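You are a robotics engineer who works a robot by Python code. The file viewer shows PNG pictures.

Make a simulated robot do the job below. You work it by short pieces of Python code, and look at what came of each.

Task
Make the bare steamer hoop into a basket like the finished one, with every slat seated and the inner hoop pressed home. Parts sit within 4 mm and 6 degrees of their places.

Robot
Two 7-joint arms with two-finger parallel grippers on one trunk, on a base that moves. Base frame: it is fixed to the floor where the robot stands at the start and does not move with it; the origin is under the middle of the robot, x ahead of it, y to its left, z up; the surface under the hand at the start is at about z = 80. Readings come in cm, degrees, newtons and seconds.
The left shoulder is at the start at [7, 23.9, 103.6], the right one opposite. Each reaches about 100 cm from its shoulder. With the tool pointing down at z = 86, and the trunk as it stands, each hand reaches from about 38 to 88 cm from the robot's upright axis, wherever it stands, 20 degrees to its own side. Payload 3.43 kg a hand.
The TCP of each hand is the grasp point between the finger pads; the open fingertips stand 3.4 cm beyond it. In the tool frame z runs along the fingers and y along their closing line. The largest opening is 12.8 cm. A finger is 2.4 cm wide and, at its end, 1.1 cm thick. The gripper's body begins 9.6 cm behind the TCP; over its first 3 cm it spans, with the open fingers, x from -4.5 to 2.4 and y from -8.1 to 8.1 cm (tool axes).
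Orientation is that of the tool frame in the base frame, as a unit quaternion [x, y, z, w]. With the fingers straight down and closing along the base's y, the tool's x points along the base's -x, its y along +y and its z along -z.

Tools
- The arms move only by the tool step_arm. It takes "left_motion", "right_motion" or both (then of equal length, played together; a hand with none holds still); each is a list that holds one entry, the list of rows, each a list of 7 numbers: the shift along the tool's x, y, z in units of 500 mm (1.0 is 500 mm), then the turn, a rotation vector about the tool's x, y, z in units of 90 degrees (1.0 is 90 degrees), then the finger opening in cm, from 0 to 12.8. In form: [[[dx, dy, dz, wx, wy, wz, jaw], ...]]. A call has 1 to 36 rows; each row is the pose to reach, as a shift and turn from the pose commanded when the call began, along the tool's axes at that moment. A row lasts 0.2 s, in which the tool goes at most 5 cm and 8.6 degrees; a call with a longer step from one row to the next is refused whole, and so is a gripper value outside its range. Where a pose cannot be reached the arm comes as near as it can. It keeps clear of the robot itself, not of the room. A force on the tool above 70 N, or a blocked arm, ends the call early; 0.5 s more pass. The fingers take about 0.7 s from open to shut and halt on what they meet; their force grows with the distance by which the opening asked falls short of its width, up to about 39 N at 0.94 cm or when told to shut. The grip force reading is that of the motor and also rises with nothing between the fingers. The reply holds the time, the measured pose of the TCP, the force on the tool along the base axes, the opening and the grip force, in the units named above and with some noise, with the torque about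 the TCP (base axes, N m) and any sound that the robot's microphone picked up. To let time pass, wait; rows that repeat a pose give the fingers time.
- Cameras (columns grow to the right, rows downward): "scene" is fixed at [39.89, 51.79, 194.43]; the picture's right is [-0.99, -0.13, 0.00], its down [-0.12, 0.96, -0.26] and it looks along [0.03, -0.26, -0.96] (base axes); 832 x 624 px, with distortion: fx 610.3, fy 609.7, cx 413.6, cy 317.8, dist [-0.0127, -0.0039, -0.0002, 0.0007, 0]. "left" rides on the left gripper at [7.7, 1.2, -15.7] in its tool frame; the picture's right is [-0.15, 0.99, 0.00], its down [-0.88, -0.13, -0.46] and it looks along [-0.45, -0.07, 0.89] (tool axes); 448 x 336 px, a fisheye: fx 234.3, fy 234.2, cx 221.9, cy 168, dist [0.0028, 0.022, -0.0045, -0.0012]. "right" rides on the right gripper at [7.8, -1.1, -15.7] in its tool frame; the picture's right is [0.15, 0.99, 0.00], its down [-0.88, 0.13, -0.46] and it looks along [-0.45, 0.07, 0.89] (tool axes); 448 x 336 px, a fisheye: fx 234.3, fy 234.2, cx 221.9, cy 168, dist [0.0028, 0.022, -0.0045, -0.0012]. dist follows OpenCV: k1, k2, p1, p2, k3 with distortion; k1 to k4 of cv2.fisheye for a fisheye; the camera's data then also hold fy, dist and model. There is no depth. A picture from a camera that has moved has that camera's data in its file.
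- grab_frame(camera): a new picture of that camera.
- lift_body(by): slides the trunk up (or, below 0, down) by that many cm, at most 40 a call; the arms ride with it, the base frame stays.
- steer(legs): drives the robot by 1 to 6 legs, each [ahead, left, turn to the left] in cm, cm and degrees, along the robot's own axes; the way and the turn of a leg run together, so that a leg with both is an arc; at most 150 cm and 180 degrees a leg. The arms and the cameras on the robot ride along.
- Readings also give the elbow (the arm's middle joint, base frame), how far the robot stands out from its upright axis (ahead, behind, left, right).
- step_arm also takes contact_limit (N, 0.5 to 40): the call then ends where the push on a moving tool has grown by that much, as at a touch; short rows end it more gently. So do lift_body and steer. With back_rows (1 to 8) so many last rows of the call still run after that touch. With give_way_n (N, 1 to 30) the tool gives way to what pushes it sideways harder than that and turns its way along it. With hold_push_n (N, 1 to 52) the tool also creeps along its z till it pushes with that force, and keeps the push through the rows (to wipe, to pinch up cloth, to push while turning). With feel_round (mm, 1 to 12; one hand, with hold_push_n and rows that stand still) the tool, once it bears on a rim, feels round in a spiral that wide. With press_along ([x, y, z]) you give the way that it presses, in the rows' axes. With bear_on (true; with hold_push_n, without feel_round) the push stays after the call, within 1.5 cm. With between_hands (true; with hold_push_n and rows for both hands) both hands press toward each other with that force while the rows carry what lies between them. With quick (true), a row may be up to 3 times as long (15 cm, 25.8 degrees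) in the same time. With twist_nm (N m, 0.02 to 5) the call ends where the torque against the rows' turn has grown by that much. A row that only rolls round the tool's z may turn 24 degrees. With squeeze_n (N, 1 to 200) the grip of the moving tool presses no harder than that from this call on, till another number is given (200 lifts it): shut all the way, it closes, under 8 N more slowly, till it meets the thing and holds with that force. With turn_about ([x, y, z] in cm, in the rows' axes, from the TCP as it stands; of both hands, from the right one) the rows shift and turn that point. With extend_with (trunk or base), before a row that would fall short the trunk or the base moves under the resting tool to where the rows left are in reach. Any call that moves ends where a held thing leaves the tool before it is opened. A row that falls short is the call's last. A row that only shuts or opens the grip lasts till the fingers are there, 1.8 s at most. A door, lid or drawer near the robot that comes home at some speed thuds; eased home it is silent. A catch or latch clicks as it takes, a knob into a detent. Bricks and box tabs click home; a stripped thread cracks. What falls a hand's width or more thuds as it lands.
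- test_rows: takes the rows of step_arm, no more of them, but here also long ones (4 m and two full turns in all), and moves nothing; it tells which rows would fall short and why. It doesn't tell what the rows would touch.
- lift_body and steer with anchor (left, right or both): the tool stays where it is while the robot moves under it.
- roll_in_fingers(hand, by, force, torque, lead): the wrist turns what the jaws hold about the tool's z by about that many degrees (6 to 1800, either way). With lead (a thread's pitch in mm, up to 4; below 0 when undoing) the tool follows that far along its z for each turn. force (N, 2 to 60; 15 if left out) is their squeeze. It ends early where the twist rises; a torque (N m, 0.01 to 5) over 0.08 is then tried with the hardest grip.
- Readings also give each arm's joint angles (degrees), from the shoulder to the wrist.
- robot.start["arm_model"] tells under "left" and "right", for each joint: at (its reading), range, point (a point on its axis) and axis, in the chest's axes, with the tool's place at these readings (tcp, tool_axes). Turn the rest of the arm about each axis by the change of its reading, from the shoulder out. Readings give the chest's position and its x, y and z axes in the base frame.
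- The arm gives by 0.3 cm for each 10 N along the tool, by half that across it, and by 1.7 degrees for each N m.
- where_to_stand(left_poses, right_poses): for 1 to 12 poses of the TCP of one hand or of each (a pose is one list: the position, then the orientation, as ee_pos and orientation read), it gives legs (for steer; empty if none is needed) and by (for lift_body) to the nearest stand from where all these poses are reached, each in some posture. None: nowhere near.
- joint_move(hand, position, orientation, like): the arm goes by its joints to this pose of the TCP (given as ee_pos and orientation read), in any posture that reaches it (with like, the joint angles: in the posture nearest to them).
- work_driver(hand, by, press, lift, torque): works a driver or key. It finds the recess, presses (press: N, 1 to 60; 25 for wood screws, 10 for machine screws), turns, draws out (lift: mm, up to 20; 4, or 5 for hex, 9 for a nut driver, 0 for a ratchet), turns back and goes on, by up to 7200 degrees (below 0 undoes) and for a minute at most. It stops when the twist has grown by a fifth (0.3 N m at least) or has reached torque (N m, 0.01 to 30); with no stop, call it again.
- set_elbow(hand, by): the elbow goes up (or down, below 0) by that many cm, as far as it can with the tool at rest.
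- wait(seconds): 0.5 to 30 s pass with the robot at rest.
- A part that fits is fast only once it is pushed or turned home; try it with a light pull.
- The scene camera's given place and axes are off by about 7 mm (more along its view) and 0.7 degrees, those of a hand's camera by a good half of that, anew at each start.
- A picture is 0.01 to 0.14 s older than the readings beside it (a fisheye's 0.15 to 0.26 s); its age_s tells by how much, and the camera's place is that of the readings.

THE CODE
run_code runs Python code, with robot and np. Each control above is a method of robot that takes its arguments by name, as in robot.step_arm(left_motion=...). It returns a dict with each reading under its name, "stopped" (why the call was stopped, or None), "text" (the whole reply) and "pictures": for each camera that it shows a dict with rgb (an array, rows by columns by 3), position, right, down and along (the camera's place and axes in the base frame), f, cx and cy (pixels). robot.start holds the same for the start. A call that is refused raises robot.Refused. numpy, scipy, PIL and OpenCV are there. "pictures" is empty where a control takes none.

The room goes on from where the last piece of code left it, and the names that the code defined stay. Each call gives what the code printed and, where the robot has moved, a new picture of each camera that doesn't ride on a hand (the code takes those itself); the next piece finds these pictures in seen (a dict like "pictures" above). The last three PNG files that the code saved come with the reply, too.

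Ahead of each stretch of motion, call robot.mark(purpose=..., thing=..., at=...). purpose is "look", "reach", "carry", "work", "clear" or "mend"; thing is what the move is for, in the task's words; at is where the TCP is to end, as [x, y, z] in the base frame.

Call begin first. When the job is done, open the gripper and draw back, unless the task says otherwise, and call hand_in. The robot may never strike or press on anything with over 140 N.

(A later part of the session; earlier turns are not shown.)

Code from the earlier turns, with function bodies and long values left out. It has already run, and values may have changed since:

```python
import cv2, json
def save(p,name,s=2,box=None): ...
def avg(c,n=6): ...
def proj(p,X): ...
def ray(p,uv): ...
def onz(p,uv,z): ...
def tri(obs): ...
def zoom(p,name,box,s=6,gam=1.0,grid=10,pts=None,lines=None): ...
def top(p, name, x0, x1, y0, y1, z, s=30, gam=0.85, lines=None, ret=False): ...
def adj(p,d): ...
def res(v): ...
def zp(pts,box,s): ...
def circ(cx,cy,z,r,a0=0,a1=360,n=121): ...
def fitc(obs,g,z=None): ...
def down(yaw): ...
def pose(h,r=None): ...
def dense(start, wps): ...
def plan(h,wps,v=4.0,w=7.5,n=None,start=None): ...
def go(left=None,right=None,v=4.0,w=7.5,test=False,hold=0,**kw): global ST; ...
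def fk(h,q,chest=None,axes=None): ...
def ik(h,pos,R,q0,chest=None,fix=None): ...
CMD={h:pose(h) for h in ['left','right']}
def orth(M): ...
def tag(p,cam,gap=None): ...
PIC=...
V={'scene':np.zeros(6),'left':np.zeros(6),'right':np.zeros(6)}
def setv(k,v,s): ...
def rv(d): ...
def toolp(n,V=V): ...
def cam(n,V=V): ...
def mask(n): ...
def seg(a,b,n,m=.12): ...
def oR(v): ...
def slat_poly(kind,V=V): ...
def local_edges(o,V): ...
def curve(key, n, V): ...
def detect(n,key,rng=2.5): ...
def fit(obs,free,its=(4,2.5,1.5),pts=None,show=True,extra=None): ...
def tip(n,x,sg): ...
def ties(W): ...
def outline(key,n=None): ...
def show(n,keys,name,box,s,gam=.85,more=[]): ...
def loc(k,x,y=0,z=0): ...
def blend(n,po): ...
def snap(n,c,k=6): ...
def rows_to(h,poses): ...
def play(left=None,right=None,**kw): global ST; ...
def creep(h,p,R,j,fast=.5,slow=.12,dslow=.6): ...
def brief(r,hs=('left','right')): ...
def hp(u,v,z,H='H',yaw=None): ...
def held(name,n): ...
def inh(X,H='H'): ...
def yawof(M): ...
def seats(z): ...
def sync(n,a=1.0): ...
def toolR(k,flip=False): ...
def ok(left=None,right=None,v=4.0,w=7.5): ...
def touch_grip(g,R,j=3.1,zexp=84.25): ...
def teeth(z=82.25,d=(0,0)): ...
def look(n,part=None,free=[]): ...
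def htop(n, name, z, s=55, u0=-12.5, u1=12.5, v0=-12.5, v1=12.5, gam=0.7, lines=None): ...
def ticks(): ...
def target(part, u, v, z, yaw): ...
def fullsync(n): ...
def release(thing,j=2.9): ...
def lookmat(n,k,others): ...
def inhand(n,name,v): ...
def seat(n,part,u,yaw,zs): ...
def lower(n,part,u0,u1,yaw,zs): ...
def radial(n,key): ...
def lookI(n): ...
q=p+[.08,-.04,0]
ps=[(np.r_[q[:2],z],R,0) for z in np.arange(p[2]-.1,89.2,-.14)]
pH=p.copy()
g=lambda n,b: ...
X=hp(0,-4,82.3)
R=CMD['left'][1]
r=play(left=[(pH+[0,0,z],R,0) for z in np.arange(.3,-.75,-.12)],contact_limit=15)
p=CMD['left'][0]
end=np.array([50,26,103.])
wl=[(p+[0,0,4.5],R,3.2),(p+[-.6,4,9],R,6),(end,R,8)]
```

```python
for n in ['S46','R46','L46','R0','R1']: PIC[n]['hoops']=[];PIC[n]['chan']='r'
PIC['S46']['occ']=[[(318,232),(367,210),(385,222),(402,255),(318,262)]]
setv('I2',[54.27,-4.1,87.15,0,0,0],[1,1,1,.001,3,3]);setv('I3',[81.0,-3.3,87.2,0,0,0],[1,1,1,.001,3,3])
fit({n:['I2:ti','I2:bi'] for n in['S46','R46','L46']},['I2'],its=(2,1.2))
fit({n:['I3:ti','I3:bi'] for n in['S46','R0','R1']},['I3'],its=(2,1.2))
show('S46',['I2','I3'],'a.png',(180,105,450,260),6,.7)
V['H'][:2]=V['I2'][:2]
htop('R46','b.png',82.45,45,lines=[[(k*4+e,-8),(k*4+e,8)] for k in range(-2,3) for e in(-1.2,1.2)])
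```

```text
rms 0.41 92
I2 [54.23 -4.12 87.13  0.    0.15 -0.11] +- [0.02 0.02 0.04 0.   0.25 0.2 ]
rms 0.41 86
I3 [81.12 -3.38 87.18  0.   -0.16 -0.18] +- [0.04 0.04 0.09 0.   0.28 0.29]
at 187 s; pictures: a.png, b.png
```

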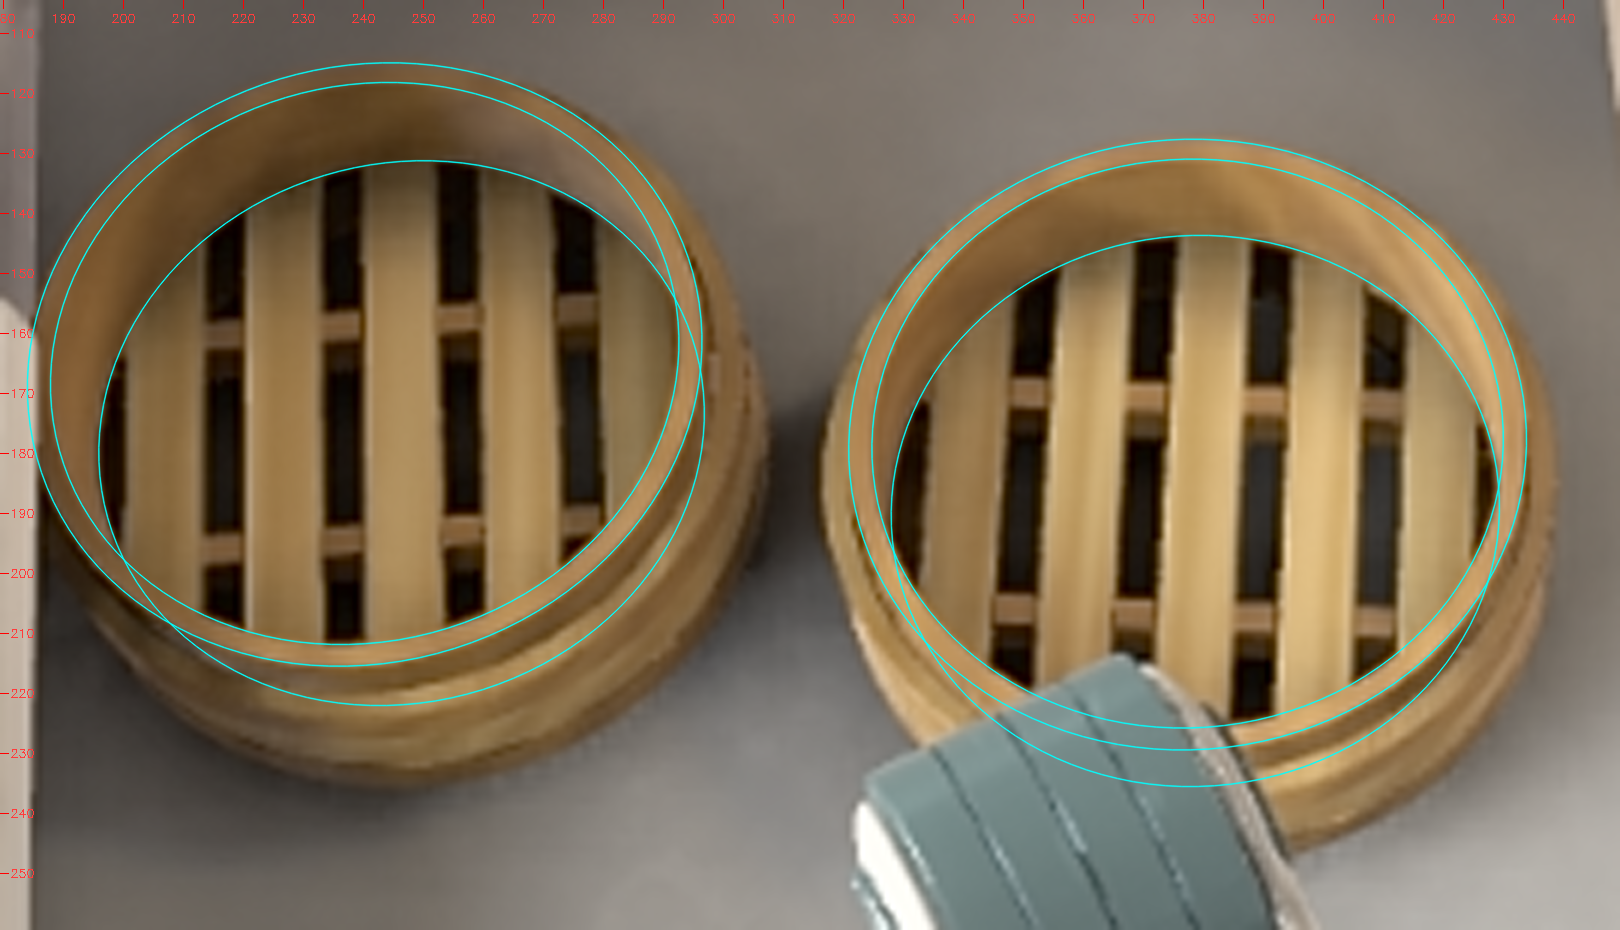

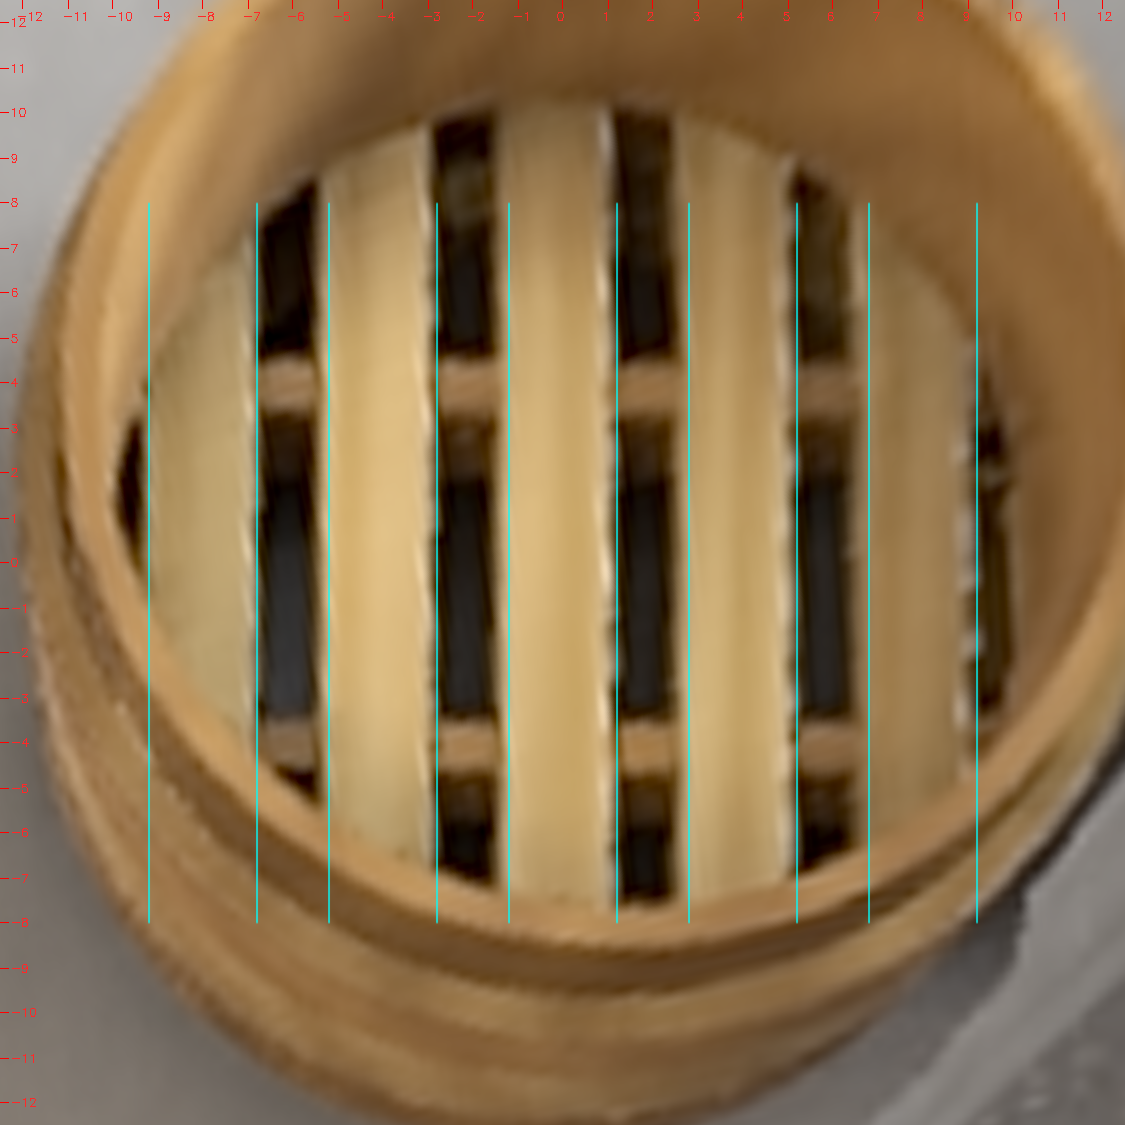

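Request:
hand_in()

```text
Handed in.
```

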